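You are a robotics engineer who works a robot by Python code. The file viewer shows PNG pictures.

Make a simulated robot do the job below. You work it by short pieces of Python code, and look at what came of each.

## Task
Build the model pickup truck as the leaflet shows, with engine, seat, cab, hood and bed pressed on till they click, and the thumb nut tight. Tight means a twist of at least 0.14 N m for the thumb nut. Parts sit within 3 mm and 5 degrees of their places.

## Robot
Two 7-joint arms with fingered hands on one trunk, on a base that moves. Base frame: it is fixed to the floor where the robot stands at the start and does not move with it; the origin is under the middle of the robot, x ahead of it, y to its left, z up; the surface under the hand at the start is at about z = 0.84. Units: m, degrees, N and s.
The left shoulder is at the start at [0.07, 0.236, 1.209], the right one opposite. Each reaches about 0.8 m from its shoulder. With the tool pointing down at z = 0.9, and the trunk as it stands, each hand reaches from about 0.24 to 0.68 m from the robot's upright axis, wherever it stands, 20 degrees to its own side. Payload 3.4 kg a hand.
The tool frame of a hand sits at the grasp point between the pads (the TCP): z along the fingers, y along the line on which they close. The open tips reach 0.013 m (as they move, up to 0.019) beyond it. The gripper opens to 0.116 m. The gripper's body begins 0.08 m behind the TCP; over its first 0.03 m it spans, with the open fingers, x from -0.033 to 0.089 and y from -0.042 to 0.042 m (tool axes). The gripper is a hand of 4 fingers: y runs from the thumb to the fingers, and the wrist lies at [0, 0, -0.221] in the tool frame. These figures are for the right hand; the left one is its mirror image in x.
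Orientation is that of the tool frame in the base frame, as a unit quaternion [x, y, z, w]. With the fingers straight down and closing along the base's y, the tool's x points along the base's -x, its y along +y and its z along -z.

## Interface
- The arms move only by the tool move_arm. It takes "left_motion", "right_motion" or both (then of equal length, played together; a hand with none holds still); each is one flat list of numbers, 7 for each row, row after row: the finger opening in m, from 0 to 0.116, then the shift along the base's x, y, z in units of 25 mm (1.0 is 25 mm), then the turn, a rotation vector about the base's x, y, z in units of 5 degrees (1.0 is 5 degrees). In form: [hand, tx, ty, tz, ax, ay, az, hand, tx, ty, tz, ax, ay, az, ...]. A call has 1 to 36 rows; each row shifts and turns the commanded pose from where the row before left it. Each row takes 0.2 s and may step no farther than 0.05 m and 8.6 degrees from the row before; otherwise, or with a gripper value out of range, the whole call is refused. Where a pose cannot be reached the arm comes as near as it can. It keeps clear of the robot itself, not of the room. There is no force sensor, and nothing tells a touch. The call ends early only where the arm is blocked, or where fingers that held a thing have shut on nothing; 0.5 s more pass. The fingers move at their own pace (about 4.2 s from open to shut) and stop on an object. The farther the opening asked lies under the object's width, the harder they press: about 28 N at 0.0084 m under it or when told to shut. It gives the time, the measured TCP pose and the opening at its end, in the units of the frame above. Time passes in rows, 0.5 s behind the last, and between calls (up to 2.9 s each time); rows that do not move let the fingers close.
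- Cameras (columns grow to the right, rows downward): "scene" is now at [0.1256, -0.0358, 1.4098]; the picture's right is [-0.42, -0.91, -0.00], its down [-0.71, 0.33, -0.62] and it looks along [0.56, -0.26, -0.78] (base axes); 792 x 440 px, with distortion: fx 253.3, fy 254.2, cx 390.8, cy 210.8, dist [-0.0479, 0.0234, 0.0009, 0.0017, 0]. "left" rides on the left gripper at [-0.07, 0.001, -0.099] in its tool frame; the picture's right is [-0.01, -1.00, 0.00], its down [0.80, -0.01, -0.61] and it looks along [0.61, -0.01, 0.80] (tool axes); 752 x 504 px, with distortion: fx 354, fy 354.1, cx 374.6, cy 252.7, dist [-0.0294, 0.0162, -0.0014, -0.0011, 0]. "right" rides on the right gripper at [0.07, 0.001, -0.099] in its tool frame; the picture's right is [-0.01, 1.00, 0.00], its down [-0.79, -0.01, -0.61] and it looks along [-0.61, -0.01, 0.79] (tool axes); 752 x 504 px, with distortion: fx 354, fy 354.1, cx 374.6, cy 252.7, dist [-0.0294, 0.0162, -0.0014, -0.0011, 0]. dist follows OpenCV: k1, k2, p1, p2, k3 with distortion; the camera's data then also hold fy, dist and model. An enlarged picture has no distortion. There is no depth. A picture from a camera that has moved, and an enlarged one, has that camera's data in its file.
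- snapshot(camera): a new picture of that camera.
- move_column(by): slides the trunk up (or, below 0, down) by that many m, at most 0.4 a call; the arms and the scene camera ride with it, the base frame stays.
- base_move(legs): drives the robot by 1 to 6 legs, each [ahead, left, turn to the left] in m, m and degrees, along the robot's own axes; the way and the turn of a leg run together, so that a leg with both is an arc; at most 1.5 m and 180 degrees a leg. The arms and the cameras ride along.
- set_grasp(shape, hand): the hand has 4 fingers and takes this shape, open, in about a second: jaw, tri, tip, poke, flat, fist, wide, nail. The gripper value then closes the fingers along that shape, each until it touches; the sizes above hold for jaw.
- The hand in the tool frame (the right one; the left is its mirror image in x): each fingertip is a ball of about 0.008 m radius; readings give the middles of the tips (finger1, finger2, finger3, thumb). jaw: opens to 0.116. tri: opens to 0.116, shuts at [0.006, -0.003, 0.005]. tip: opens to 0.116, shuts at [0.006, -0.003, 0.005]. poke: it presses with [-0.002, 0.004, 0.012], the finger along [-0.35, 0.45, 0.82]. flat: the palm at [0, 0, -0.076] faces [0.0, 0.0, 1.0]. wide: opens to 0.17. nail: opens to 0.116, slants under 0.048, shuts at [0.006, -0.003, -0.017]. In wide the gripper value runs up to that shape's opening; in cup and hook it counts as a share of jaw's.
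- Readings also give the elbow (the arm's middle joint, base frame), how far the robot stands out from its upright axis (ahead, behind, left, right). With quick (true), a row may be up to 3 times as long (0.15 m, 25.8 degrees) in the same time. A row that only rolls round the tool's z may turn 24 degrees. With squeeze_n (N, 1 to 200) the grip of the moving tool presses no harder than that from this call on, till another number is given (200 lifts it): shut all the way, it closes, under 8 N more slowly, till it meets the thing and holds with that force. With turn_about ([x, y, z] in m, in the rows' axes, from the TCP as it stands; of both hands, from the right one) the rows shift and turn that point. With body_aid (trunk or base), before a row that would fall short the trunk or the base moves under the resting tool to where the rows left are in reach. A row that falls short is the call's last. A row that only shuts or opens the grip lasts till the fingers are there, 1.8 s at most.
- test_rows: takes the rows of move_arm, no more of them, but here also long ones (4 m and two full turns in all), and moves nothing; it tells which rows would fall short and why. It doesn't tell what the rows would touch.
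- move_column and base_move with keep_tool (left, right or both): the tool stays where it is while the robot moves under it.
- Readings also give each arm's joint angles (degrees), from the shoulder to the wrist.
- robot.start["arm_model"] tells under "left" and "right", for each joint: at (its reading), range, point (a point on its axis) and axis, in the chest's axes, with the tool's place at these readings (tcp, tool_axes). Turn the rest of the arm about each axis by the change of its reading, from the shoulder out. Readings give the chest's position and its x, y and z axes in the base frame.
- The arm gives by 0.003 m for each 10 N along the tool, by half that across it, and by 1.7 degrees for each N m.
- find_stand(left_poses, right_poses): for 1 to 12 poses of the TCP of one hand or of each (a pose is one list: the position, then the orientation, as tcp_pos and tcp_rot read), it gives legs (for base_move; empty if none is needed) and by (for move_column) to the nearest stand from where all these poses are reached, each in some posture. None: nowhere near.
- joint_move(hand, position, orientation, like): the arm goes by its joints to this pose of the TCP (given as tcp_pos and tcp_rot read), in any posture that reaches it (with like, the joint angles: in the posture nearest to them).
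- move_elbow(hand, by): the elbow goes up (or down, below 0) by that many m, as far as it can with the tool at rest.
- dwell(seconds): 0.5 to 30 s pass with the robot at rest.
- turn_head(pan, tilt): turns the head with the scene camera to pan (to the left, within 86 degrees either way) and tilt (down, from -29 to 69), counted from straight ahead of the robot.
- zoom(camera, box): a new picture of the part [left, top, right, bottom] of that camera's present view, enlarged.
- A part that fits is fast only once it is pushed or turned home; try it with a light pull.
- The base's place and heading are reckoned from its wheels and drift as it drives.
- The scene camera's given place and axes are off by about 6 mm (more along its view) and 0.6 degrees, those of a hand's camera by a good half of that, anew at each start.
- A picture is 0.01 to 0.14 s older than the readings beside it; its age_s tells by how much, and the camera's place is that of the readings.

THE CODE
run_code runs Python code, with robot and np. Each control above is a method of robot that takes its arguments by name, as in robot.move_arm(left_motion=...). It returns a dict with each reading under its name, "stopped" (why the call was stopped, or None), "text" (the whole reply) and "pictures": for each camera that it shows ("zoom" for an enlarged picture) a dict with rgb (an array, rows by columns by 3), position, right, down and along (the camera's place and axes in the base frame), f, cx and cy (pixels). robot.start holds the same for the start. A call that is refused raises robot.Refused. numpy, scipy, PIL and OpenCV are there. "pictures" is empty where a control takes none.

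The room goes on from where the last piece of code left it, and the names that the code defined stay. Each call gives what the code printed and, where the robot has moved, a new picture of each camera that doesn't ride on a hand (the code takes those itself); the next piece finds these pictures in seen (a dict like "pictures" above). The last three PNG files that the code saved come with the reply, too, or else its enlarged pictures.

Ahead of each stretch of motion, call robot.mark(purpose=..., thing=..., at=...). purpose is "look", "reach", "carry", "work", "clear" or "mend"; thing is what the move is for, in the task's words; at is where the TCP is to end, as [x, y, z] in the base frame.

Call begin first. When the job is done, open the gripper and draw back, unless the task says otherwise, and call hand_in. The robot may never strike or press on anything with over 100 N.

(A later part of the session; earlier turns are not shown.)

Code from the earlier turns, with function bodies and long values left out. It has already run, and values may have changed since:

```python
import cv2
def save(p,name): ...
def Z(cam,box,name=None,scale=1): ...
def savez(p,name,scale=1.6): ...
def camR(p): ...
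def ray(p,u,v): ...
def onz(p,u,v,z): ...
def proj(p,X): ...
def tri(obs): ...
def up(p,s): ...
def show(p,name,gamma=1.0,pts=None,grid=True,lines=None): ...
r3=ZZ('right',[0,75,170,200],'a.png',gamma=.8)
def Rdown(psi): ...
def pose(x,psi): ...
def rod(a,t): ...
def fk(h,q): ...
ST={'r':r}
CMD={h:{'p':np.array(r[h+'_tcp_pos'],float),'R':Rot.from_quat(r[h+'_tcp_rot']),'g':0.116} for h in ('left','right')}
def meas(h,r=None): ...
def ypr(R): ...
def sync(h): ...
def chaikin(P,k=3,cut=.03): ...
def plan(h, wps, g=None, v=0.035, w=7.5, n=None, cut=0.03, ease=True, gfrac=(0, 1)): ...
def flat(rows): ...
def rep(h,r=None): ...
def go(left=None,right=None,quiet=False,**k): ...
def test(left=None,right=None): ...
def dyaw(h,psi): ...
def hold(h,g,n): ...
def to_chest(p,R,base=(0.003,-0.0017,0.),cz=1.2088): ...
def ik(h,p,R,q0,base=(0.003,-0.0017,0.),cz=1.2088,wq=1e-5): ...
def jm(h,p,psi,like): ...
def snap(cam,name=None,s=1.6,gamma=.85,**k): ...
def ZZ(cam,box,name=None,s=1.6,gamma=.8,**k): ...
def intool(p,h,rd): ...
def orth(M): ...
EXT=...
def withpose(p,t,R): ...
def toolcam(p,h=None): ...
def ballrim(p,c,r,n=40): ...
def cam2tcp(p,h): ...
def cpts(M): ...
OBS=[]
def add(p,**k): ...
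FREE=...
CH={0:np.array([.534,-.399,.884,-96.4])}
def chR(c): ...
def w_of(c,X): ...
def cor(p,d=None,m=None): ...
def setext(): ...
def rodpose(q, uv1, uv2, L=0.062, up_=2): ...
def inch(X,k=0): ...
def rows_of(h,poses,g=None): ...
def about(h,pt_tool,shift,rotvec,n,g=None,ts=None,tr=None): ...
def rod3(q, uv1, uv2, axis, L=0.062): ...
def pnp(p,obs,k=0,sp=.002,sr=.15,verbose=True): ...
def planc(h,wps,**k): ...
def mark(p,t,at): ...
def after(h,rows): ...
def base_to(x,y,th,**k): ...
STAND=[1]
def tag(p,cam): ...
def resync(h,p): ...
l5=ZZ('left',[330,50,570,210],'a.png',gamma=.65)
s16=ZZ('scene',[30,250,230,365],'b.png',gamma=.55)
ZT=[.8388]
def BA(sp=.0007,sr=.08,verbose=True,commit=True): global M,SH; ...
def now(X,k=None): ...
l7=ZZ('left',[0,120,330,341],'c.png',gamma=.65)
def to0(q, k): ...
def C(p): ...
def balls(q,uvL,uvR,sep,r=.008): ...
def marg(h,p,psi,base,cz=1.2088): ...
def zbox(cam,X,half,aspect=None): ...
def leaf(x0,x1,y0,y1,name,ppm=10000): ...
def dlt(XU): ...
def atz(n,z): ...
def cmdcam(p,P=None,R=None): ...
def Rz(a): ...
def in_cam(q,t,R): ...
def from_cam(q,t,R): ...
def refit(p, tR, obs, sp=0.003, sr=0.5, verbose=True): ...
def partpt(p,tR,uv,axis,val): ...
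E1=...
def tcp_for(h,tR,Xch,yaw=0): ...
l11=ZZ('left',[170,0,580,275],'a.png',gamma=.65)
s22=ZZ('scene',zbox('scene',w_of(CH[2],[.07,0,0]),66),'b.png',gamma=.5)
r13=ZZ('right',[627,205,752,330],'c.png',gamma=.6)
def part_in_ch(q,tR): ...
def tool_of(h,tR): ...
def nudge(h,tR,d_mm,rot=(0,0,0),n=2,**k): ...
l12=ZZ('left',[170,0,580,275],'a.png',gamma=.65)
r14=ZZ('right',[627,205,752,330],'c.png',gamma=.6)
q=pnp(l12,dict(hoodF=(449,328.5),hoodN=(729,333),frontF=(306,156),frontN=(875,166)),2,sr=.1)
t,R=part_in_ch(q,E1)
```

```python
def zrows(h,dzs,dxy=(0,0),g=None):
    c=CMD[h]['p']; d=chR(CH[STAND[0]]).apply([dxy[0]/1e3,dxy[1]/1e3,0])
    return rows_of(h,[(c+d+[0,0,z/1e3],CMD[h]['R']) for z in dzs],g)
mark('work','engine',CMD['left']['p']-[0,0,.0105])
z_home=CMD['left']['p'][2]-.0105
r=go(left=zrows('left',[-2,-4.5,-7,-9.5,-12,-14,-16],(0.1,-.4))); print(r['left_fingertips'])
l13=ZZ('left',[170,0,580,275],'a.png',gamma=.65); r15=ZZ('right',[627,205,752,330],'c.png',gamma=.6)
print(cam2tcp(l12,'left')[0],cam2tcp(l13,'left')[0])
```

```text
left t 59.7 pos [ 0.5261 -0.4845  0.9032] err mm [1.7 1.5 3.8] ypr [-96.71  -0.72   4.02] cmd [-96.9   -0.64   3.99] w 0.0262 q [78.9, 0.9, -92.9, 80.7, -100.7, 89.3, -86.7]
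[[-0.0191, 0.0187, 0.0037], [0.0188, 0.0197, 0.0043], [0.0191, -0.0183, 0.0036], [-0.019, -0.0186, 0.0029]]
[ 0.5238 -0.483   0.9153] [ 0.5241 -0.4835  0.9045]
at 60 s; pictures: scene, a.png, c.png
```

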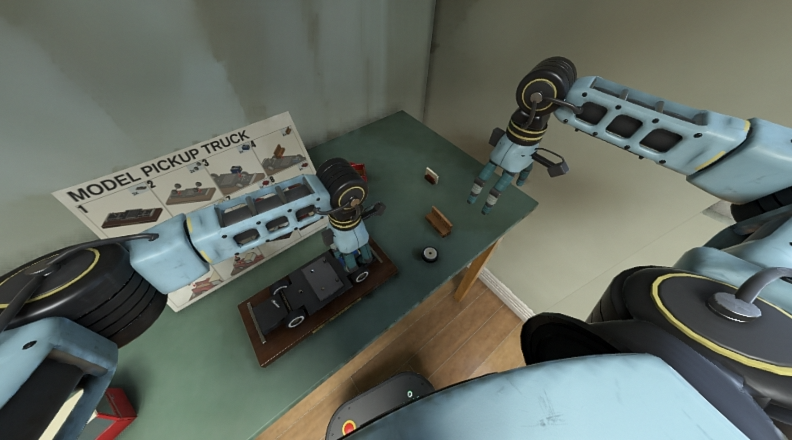

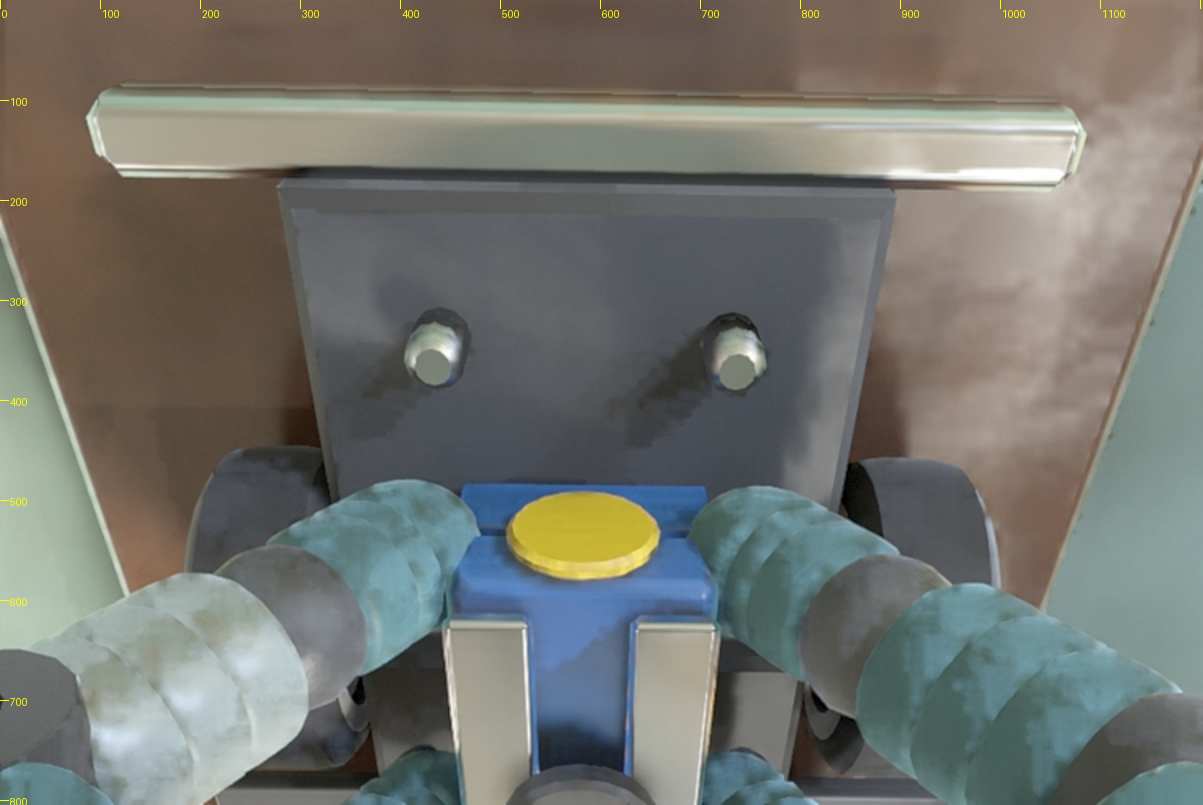

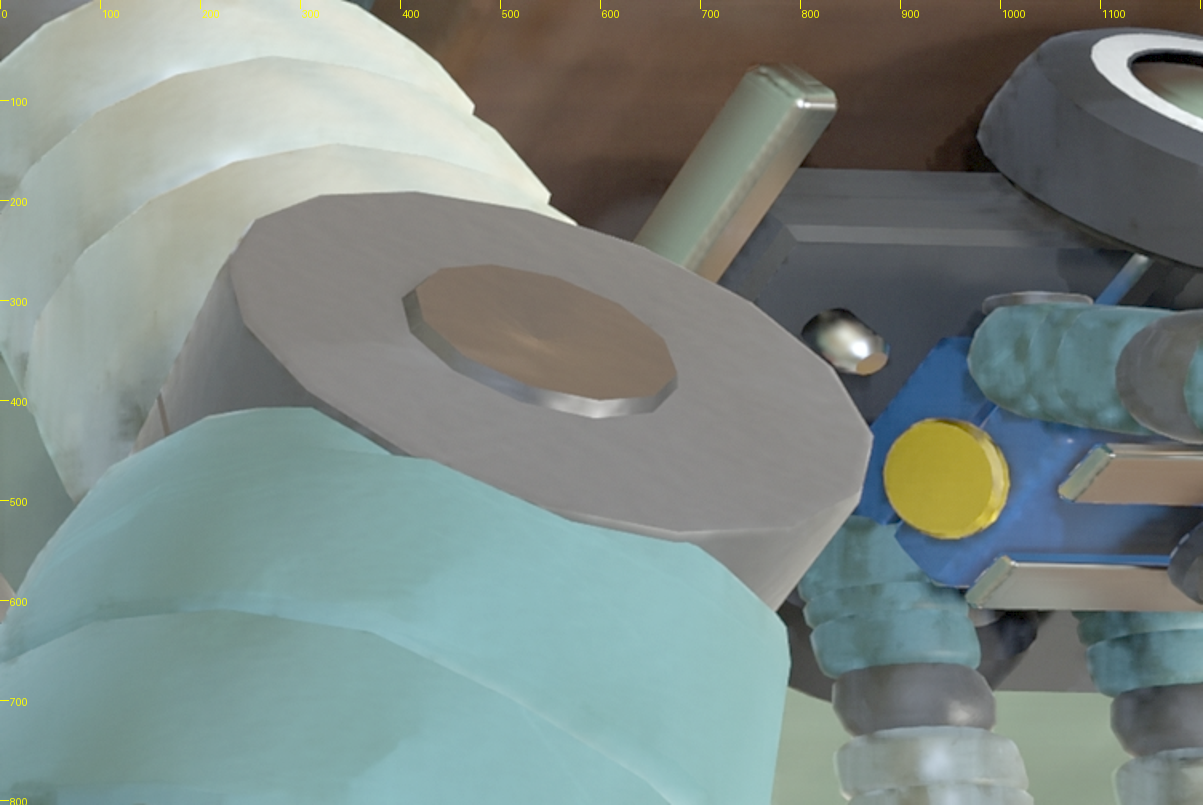

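```python
q=pnp(l13,dict(hoodF=(432.5,367.5),hoodN=(737,372),frontF=(277,180),frontN=(896,189)),2,sr=.1)
qr_=pnp(r15,dict(hoodN=(871,364),frontN=(787,224)),2,sp=.0007,sr=.08)
X,e=tri([(q,706,487),(qr_,943,337)]); print(inch(X,2)*1e3,e)
a,b=rodpose(q,(464,484),(706,487),.028); print(inch(a,2)*1e3,inch(b,2)*1e3)
a,b=rodpose(C(l11),(463,481),(705,484),.028); print('before',inch(a,2)*1e3,inch(b,2)*1e3)
print(inch(onz(q,464,484,CH[2][2]),2)*1e3,inch(onz(q,706,487,CH[2][2]),2)*1e3,inch(onz(qr_,943,337,CH[2][2]),2)*1e3)
```

```text
pnp [ 0.   -0.08 -1.66] [ 0.02  0.04 -0.14] res [-0.4 -2.8  0.  -1.8 -0.9  0.8  1.3  3.7]
pnp [-0.4  -0.   -0.46] [-0.03  0.03  0.06] res [ 1.7 -1.7 -1.7  1.5]
[101.6779 -13.8157   0.056 ] [0.00017945156381537987, 0.00017945156381548308]
[100.9786  13.9824  -0.6767] [101.1306 -14.0172  -0.6767]
before [100.0663  12.0673  13.9958] [100.4326 -15.9303  13.9958]
[101.335   13.8865   0.    ] [101.4859 -13.9379   0.    ] [101.8266 -13.7245   0.    ]
at 60 s; pictures: none, as the robot has not moved
```

```python
dz=(z_home-CMD['left']['p'][2])*1e3; print(dz)
r=go(left=zrows('left',[dz*.6,dz,dz+1.3]))
l14=ZZ('left',[170,0,580,275],'a.png',gamma=.65); r16=ZZ('right',[627,205,752,330],'c.png',gamma=.6)
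print(cam2tcp(l14,'left')[0])
```

```text
5.50000000000006
left t 60.5 pos [ 0.5255 -0.4833  0.9055] err mm [ 1.1  2.7 -0.7] ypr [-96.71  -0.57   4.19] cmd [-96.9   -0.64   3.99] w 0.0262 q [79.0, 0.9, -92.8, 80.9, -100.5, 89.5, -86.6]
[ 0.5246 -0.4843  0.9046]
at 61 s; pictures: scene, a.png, c.png
```

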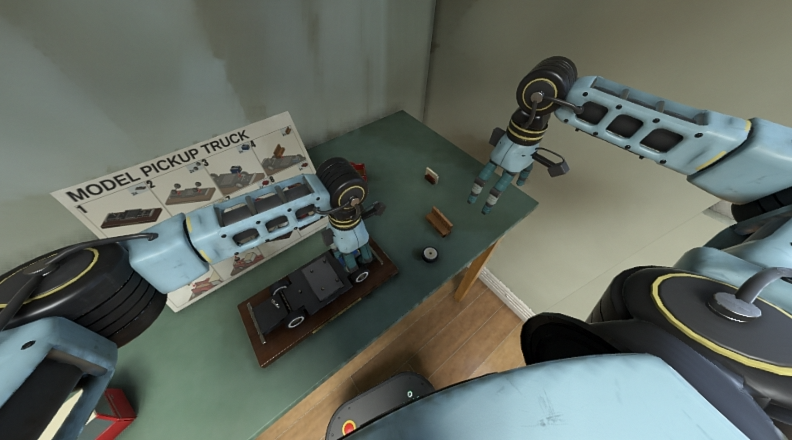

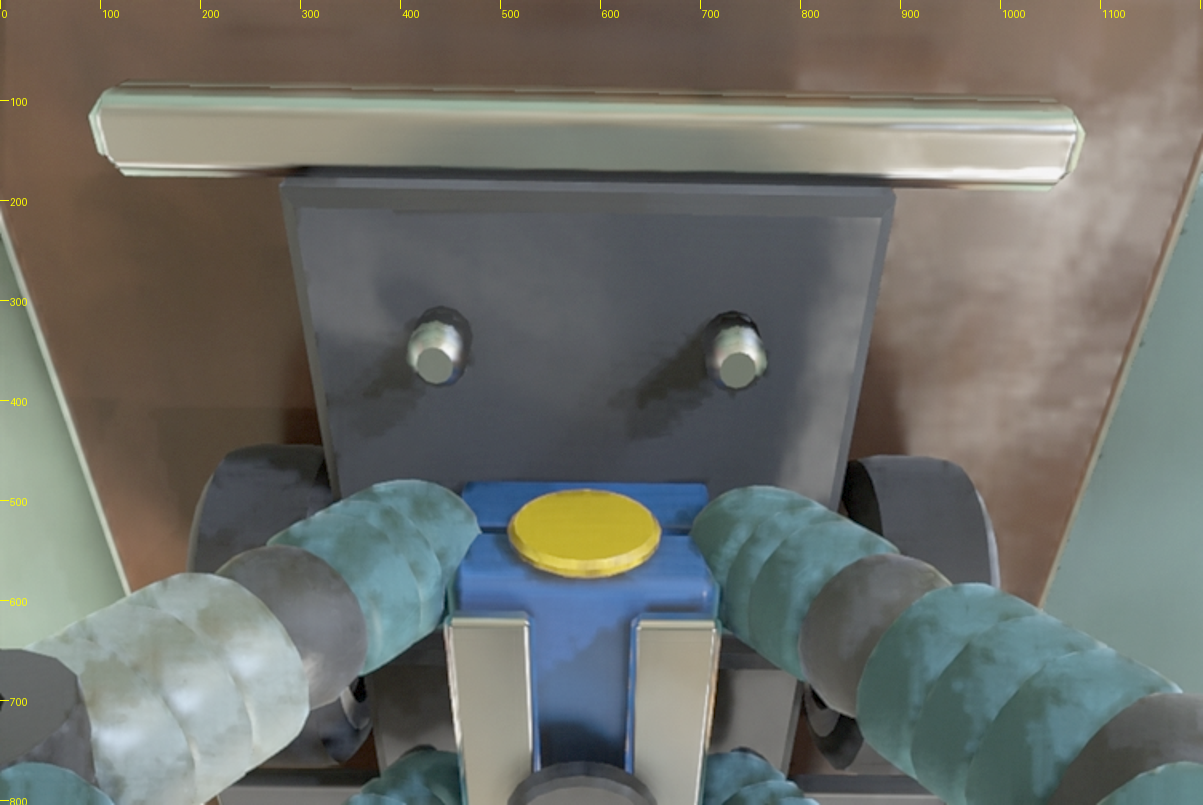

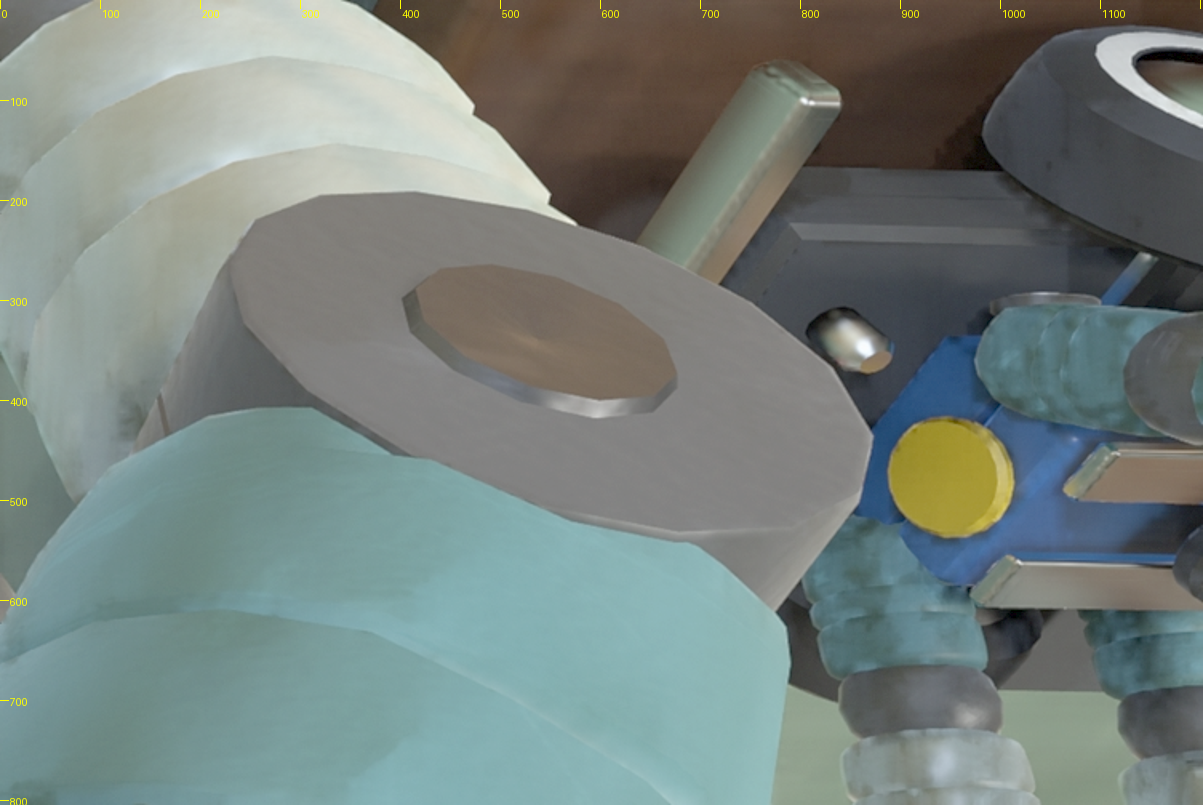

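```python
r=go(left=zrows('left',[1.8]))
l15=ZZ('left',[170,0,580,275],'a.png',gamma=.65); r17=ZZ('right',[627,205,752,330],'c.png',gamma=.6)
print(cam2tcp(l15,'left')[0])
def gradimg(p):
    g=cv2.GaussianBlur(np.sqrt(p['rgb'].astype(np.float32)),(0,0),1.2); return np.sqrt(np.sqrt((cv2.Sobel(g,cv2.CV_32F,1,0)**2+cv2.Sobel(g,cv2.CV_32F,0,1)**2).sum(2)))
def track(pa,pb,uv,h=25,s=30,guess=None):
    for p in(pa,pb):
        if 'G' not in p: p['G']=gradimg(p)
    u,v=int(round(uv[0])),int(round(uv[1])); gu,gv=(u,v) if guess is None else (int(round(guess[0])),int(round(guess[1])))
    pad=h+s+2; A=np.pad(pa['G'],pad,mode='edge'); B=np.pad(pb['G'],pad,mode='edge')
    m=cv2.matchTemplate(B[gv+pad-h-s:gv+pad+h+s+1,gu+pad-h-s:gu+pad+h+s+1],A[v+pad-h:v+pad+h+1,u+pad-h:u+pad+h+1],cv2.TM_CCOEFF_NORMED)
    j,i=np.unravel_index(m.argmax(),m.shape); sub=lambda a,b,c:.5*(a-c)/(a-2*b+c)
    di=sub(*m[j,i-1:i+2]) if 0<i<2*s else 0; dj=sub(*m[j-1:j+2,i]) if 0<j<2*s else 0
    return np.array([uv[0]+gu-u+i+di-s,uv[1]+gv-v+j+dj-s]),float(m.max())
for p in(r13,r14,r15,r16,r17): print('bumper',track(r15,p,(790,100),45),'disc',track(r15,p,(947,479),65))
```

```text
left t 61.3 pos [ 0.5248 -0.4842  0.9092] err mm [0.4 1.8 1.2] ypr [-96.71  -0.8    3.93] cmd [-96.9   -0.64   3.99] w 0.0261 q [79.4, 1.1, -92.5, 81.3, -100.2, 89.8, -86.4]
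[ 0.5237 -0.4847  0.9086]
bumper (array([798.0974,  98.1071]), 0.941537082195282) disc (array([918.4975, 455.2929]), 0.22613191604614258)
bumper (array([797.7208,  98.2526]), 0.9313846230506897) disc (array([928.33  , 468.0176]), 0.10222236812114716)
bumper (array([790.0015,  99.9986]), 0.9999999403953552) disc (array([947.0032, 479.0015]), 1.0)
bumper (array([794.4598,  98.0893]), 0.9331592917442322) disc (array([951.5421, 477.6665]), 0.9518043994903564)
bumper (array([794.6767,  98.9931]), 0.9509764909744263) disc (array([974.7394, 500.2823]), 0.9149736762046814)
at 61 s; pictures: scene, a.png, c.png
```

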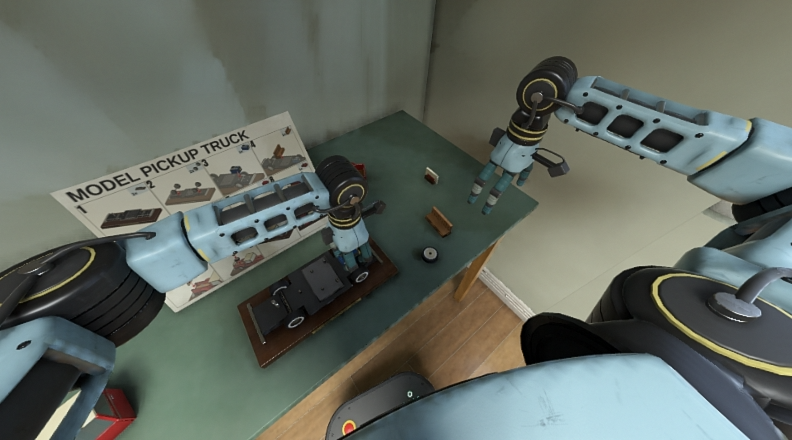

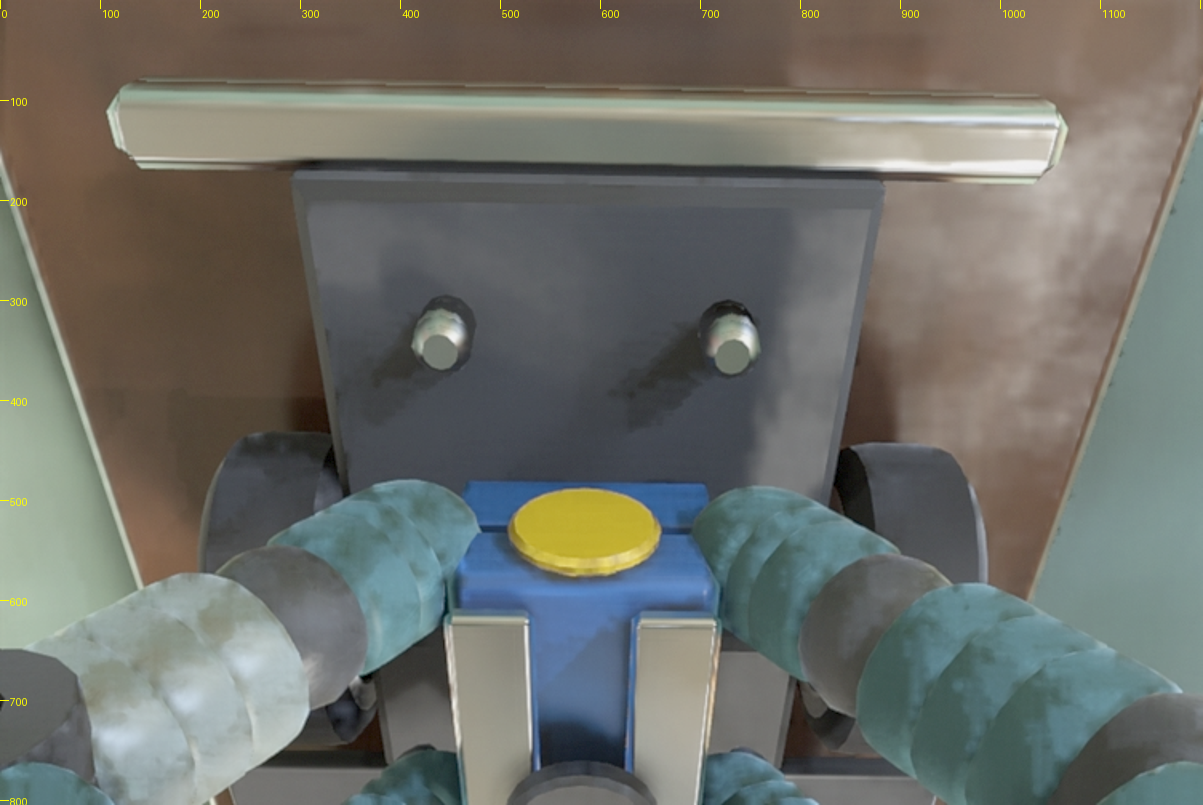

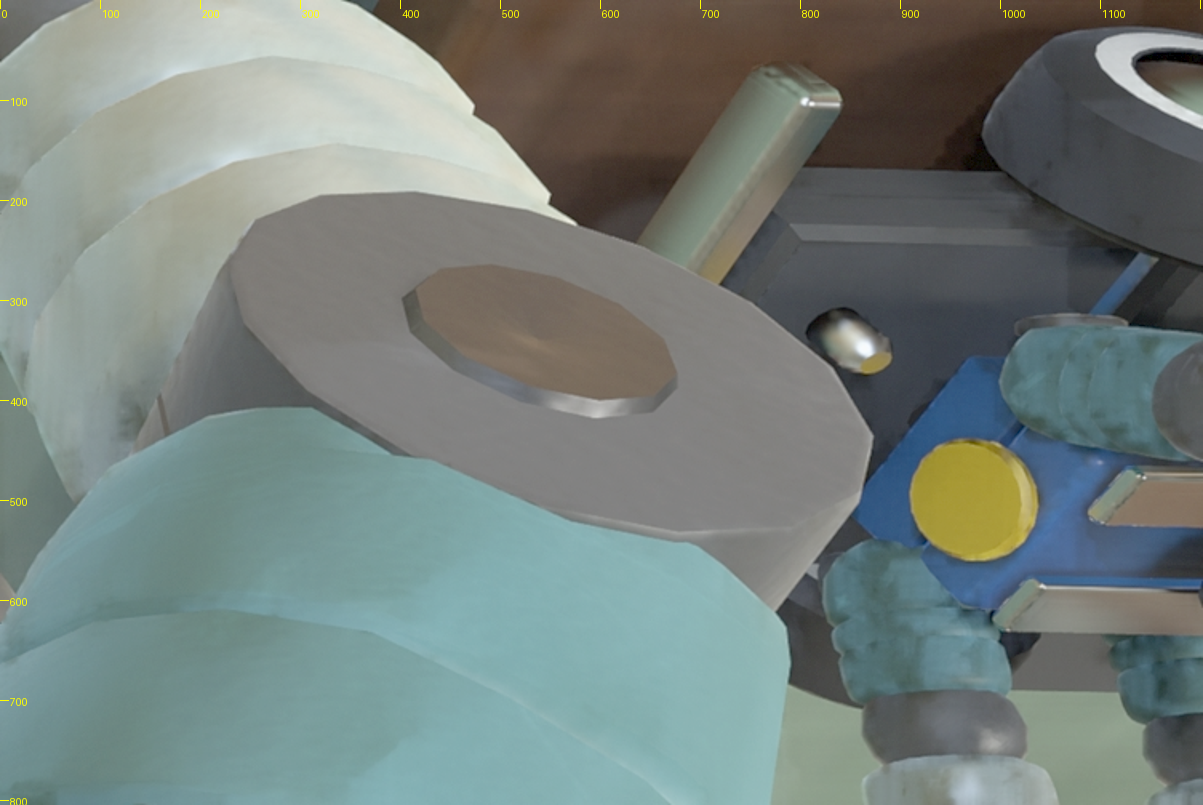

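```python
mark('work','engine',np.r_[CMD['left']['p'][:2],z_home])
z0=(CMD['left']['p'][2]-z_home)*1e3
r=go(left=zrows('left',np.array([6.5,10,10.5,8.5,6,3.5,1,-1.5,-3.5,-5.5])-z0))
l16=ZZ('left',[170,0,580,275]); r18=ZZ('right',[627,205,752,330],'a.png',gamma=.6)
p=r18; print('bumper',track(r15,p,(790,100),45),'disc',track(r15,p,(947,479),65))
```

```text
left t 63.7 pos [ 0.5259 -0.4845  0.9045] err mm [1.5 1.5 5.1] ypr [-96.71  -0.8    3.93] cmd [-96.9   -0.64   3.99] w 0.0265 q [78.9, 0.8, -93.0, 80.5, -100.5, 89.2, -86.8]
bumper (array([788.6058, 100.2958]), 0.9471256732940674) disc (array([945.8994, 478.8382]), 0.9761456847190857)
at 64 s; pictures: scene, a.png
```

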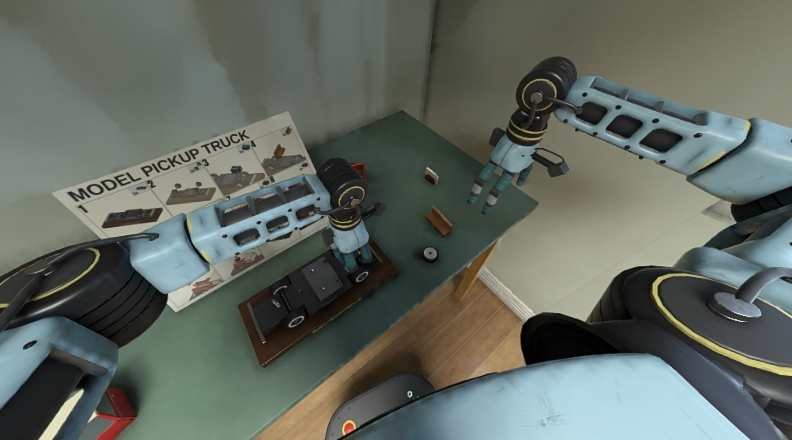

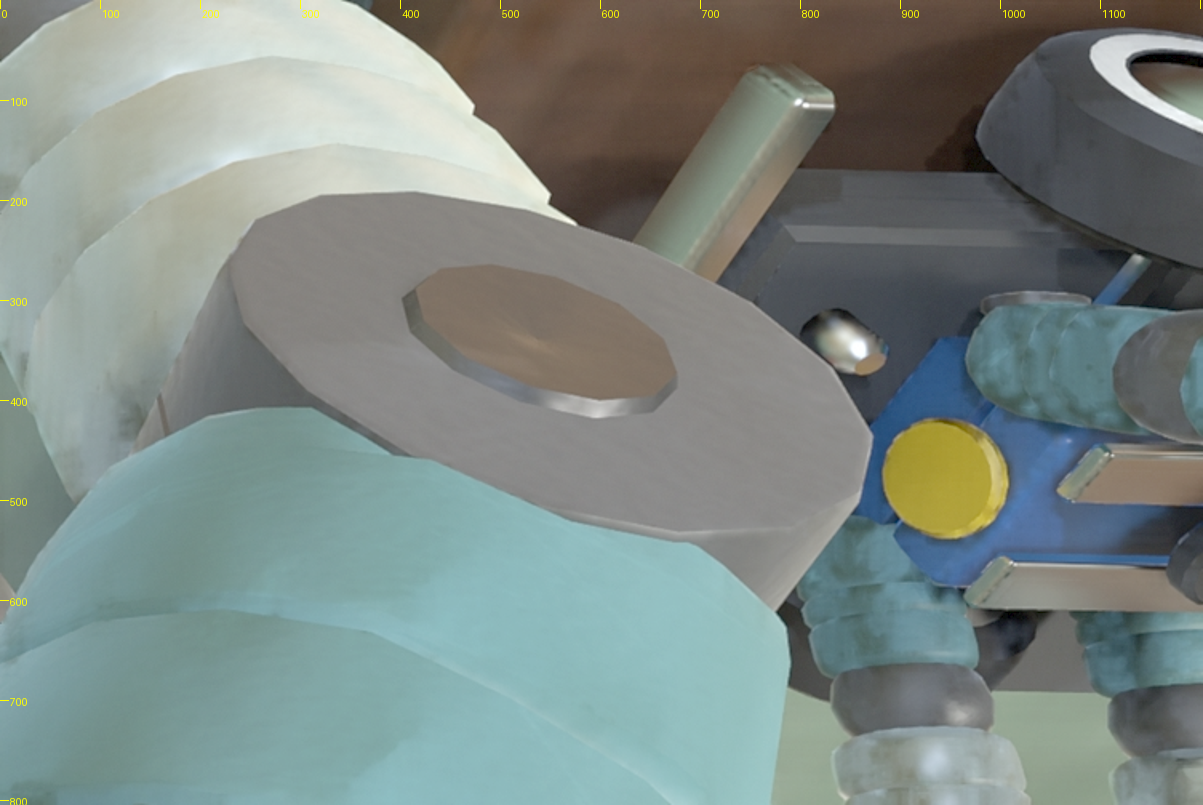

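```python
r=go(left=zrows('left',[-1.7,-3.2]))
r19=ZZ('right',[627,205,752,330]); p=r19; print('bumper',track(r15,p,(790,100),45),'disc',track(r15,p,(947,479),65))
z0=(CMD['left']['p'][2]-z_home)*1e3
r=go(left=zrows('left',np.array([-4,-1,.5,1.3])-z0))
l17=ZZ('left',[170,0,580,275],'b.png',gamma=.65); r20=ZZ('right',[627,205,752,330],'a.png',gamma=.6)
p=r20; print('bumper',track(r15,p,(790,100),45),'disc',track(r15,p,(947,479),65))
for p in(l12,l13,l14,l15,l16,l17): print(track(l12,p,(582,540),60)[0])
```

```text
left t 64.4 pos [ 0.526  -0.4846  0.904 ] err mm [1.6 1.4 7.8] ypr [-96.71  -0.8    3.93] cmd [-96.9   -0.64   3.99] w 0.0266 q [78.9, 0.6, -93.0, 80.0, -100.5, 89.1, -87.1]
bumper (array([785.7602, 101.9932]), 0.9344714879989624) disc (array([942.7556, 480.0797]), 0.9607520699501038)
left t 65.6 pos [ 0.5261 -0.4844  0.9049] err mm [ 1.7  1.6 -1.3] ypr [-96.71  -0.65   4.1 ] cmd [-96.9   -0.64   3.99] w 0.0271 q [79.1, 1.1, -92.9, 81.1, -100.3, 89.4, -86.7]
bumper (array([797.6204,  98.0511]), 0.9327582716941833) disc (array([954.8507, 477.0957]), 0.9589554667472839)
[581.998  540.0045]
[583.4232 543.8429]
[584.5095 541.565 ]
[584.5467 540.3337]
[585.3825 544.4458]
[586.188  542.2866]
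at 66 s; pictures: scene, b.png, a.png
```

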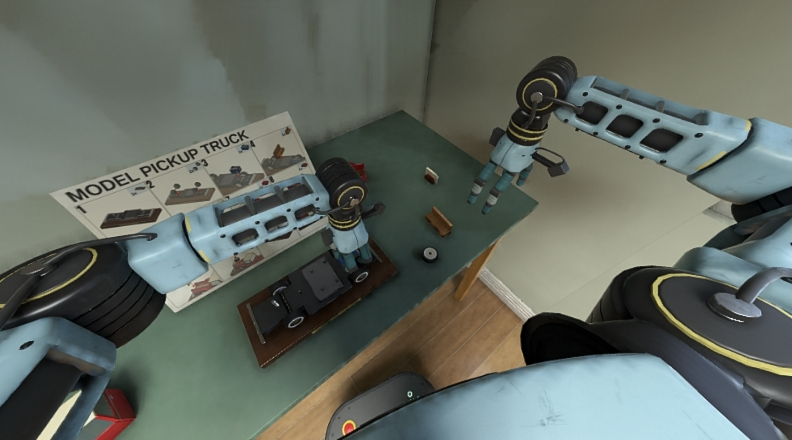

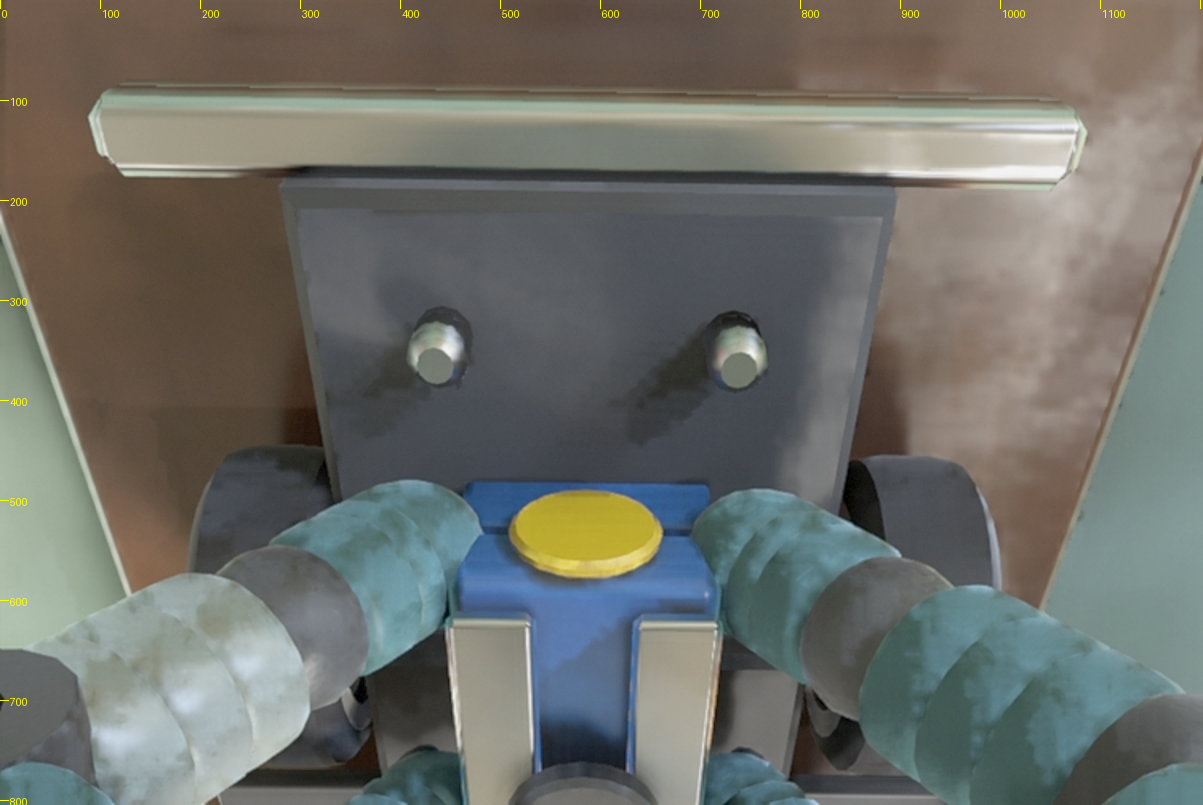

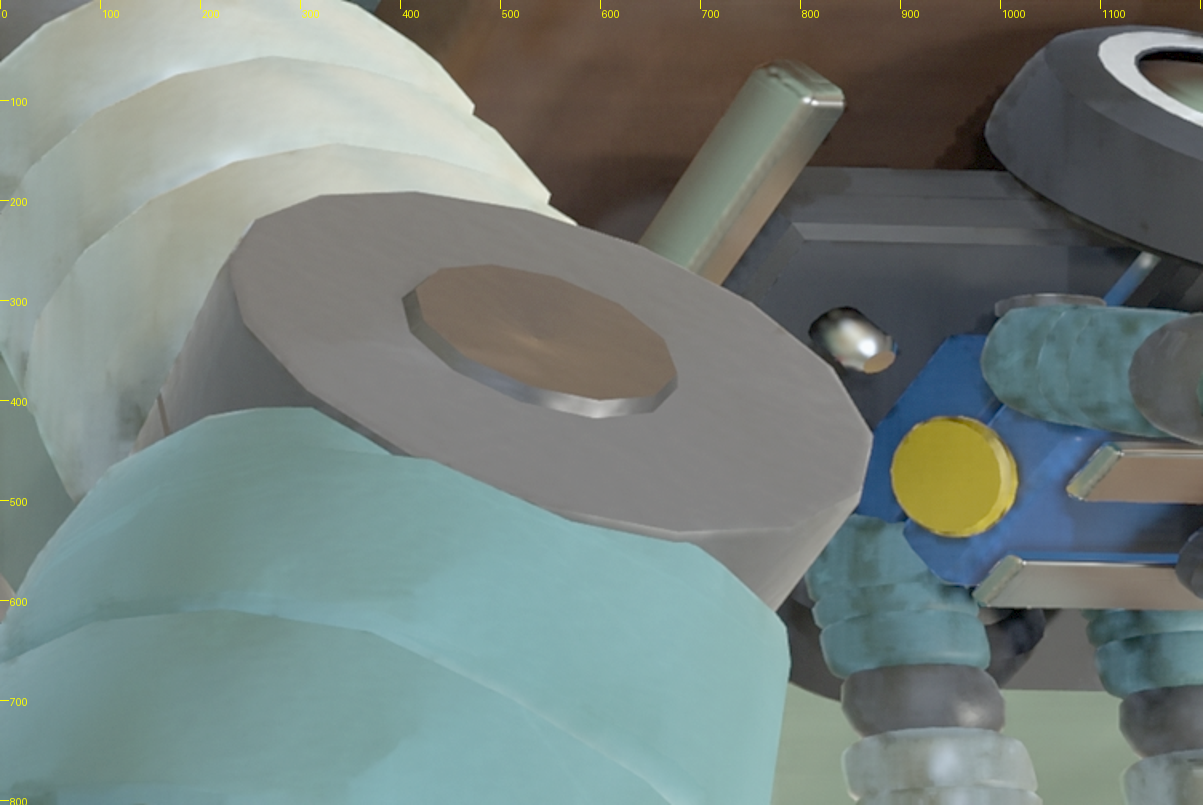

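```python
r21=ZZ('right',[345,148,535,275],'a.png',gamma=.7)
s23=ZZ('scene',zbox('scene',[.47,-.74,.85],66),'b.png',gamma=.6)
r22=ZZ('right',[262,280,387,364],'c.png',gamma=.7)
```

```text
at 66 s; pictures: a.png, b.png, c.png
```

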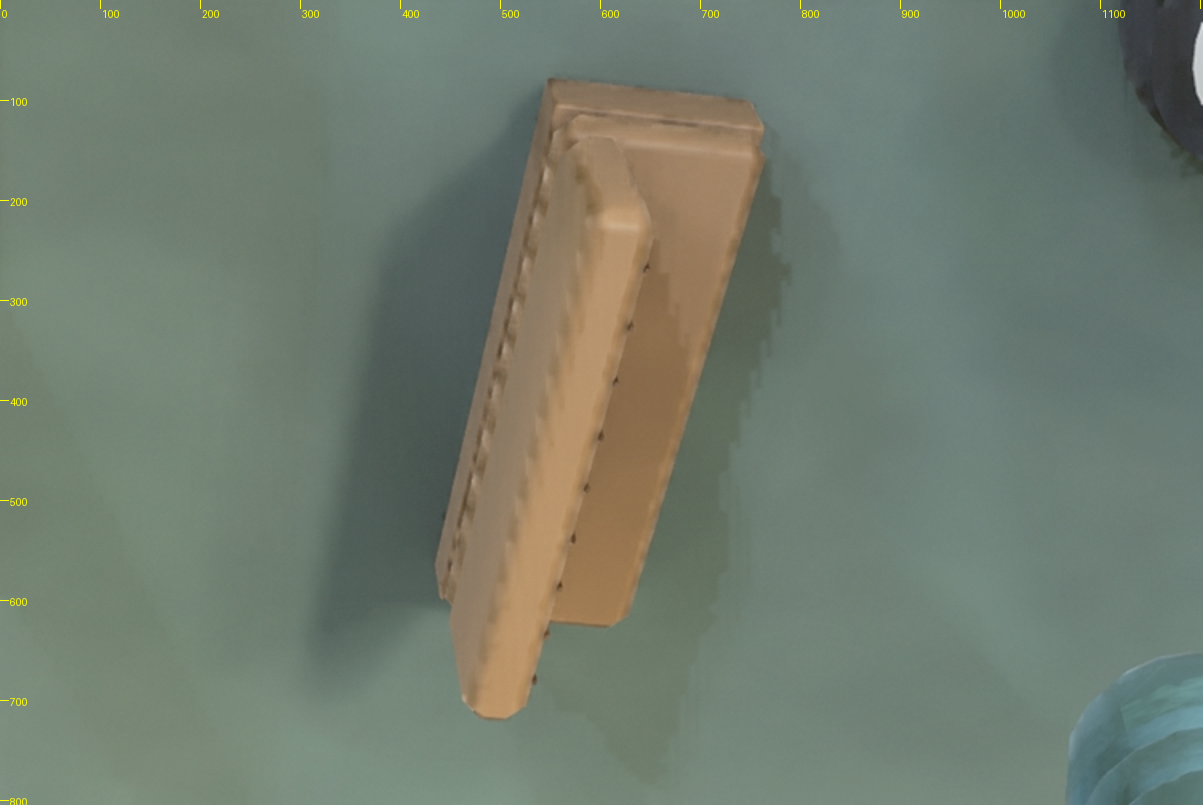

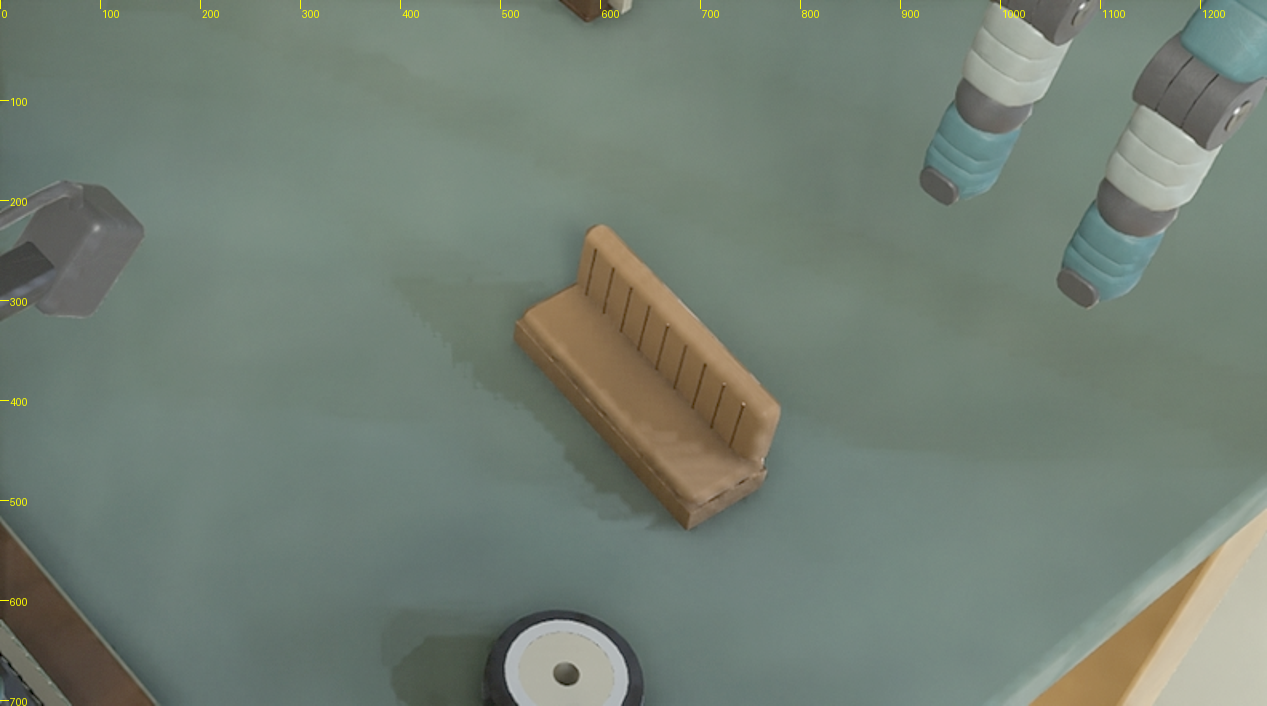

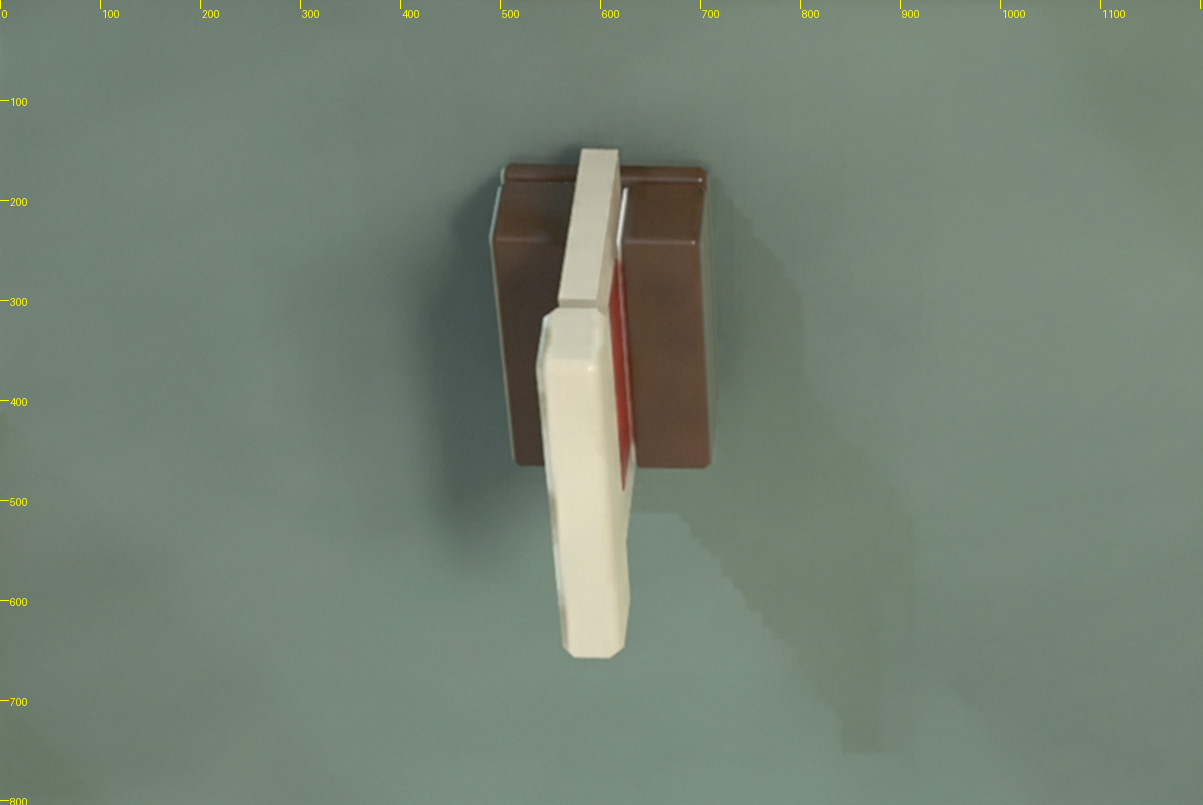

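```python
add(r21,t_sFN=(751,100),t_sRN=(548,77),t_sRF=(435,565),st1=(647,269),st5=(587,490),st9=(535,682))
add(s23,t_sFN=(689,530),t_sRN=(764,487),t_sFF=(514,336),st1=(744,402),st5=(668,324),st9=(596,249),sb5=(656,370),spare=(566,673.5))
add(r3,t_sFN=(518,279),t_sRN=(335,243),t_sFF=(653,702),st1=(237,378),st5=(315,571),st9=(385,744),sb5=(408,520))
add(r20,hoodN=(878.5,362),frontN=(794.5,222))
def initfree(*names):
    for n in names:
        o=[(C(p),u,v) for p,m,u,v in OBS if m==n]; X=tri(o)[0] if len(o)>1 else onz(*o[0],ZT[0]); FREE[n]=w_of(CH[0],inch(X,STAND[0]))
initfree('t_sFN','t_sRN','t_sRF','t_sFF','st1','st5','st9','sb5'); BA(verbose=False); zt=ZT[0]
W_={n:now(FREE[n]) for n in FREE}
sc_=(W_['t_sFN']+W_['t_sRN']+W_['t_sRF']+W_['t_sFF'])/4; sc_[2]=zt
d=(W_['t_sFF']-W_['t_sFN']+W_['t_sRF']-W_['t_sRN']+W_['st9']-W_['st1']); syaw=np.degrees(np.arctan2(d[1],d[0]))+90; print(sc_,syaw)
for n in('t_sFN','t_sRN','t_sRF','t_sFF','st1','st5','st9','sb5'): print(n,Rz(syaw).inv().apply(W_[n]-sc_)*1e3)
S_=in_cam(C(r21),sc_,Rz(syaw)); print('back',partpt(r21,S_,(582,225),1,.038)*1e3,partpt(r21,S_,(651,232),1,.038)*1e3)
d=W_['t_dRF']-W_['t_dRN']; dyaw_=np.degrees(np.arctan2(d[1],d[0]))-90; dc_=(W_['t_dRF']+W_['t_dFN'])/2; dc_[2]=zt; print(dc_,dyaw_)
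for nm,o in {'wheel c':[(C(l5),427,418),(C(l7),455,153),(C(s16),818,349)]}.items():
    X,e=tri(o); print(nm,Rz(dyaw_).inv().apply(X-dc_)*1e3,e)
Dl=in_cam(C(l7),dc_,Rz(dyaw_)); print([partpt(l7,Dl,uv,0,-.013)*1e3 for uv in((356,158),(565,150))],'top',partpt(l7,Dl,(640,213),0,-.0055)*1e3)
```

```text
cost 141.2 rms px 0.96 n 228 table 0.8379354609915155
[ 0.4632 -0.7354  0.8379] 78.4462509655578
t_sFN [13.9565 39.7512  0.2252]
t_sRN [-13.868   40.0269   0.2721]
t_sRF [-13.7743 -39.9107   0.2119]
t_sFF [ 13.6858 -39.8674   0.1918]
st1 [-4.9848 32.1269 38.0998]
st5 [-4.9021 -0.0124 38.1714]
st9 [ -4.8079 -31.9522  38.2694]
sb5 [-3.2974  1.0981 18.7287]
back [-14.7689  38.      40.2428] [-6.3168 38.     40.0821]
[ 0.828  -0.0486  0.8379] -84.35875713352014
wheel c [-11.5038  22.1006  26.8539] [0.00029159058516159956, 0.00015473310132178952, 0.0002673899613744304]
[array([-13.    ,  15.09  ,  31.4409]), array([-13.    ,  36.1358,  30.7591])] top [-5.5    40.6453 29.8451]
at 66 s; pictures: none, as the robot has not moved
```

```python
print('cushion',partpt(r3,in_cam(C(r3),sc_,Rz(syaw)),(408,520),0,-.0049),partpt(s23,in_cam(C(s23),sc_,Rz(syaw)),(656,370),0,-.0049))
mark('clear','engine',CMD['left']['p']+[0,0,.06])
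pre=np.array([[.035,0,0,-.04,0,0,0],[.035,0,0,0,0,0,0],[.035,0,0,0,0,0,0],[.035,0,0,0,0,0,0],[.035,0,0,.3,0,0,0],[.035,0,0,.8,0,0,0],[.035,0,0,.5,0,0,0]])
r=go(left=pre); r23=ZZ('right',[627,205,752,330],'a.png',gamma=.6); p=r23; print('bumper',track(r15,p,(790,100),45),'disc',track(r15,p,(947,479),65))
l18=ZZ('left',[170,0,580,275],'b.png',gamma=.65)
Ts=sc_+Rz(syaw).apply([-.0095,0,.0233+.005]); ps=syaw-90
Td=dc_+Rz(dyaw_).apply([0,-.017,.023+.005]); pd=dyaw_+90
mark('reach','seat',Ts)
ST['r']=robot.set_grasp(shape='jaw',hand='right'); CMD['right']['g']=.116
c=CMD['left']['p']; dy=dyaw('left',pd)
ll=planc('left',[([c[0]+.005,c[1]+.03,.985],5),([.60,-.22,.985],dy*.55),([.70,-.04,.975],dy*.9),(Td+[0,0,.045],dy),Rdown(pd)],g=.030,cut=.05)
rr=planc('right',[(Ts+[-.01,0,.09],dyaw('right',ps)),(Ts+[0,0,.04],dyaw('right',ps)),Rdown(ps)],g=.024,n=len(ll))
print(len(ll),Ts,ps,Td,pd); test(ll,rr)
```

```text
cushion [-0.0049  0.      0.0168] [-0.0049 -0.0002  0.016 ]
left t 67.6 pos [ 0.5247 -0.4854  0.9467] err mm [0.3 0.6 1.5] ypr [-96.7   -0.81   4.09] cmd [-96.9   -0.64   3.99] w 0.0347 q [82.8, 1.3, -89.7, 82.7, -97.2, 93.2, -85.9]
bumper (array([798.5563,  97.9604]), 0.8825163245201111) disc (array([955.8153, 477.3569]), 0.9338784217834473)
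20 [ 0.4613 -0.7447  0.8662] -11.553749034442205 [ 0.8111 -0.0503  0.8659] 5.641242866479857
every row is in reach
left fingertips at the last pose, as now bent (base frame): [[0.829, -0.021, 0.906], [0.791, -0.025, 0.906], [0.796, -0.076, 0.907], [0.833, -0.073, 0.906]]
right fingertips at the last pose, as now bent (base frame): [[0.458, -0.675, 0.903], [0.495, -0.683, 0.902], [0.469, -0.812, 0.903], [0.432, -0.805, 0.903]]
at 68 s; pictures: scene, a.png, b.png
```

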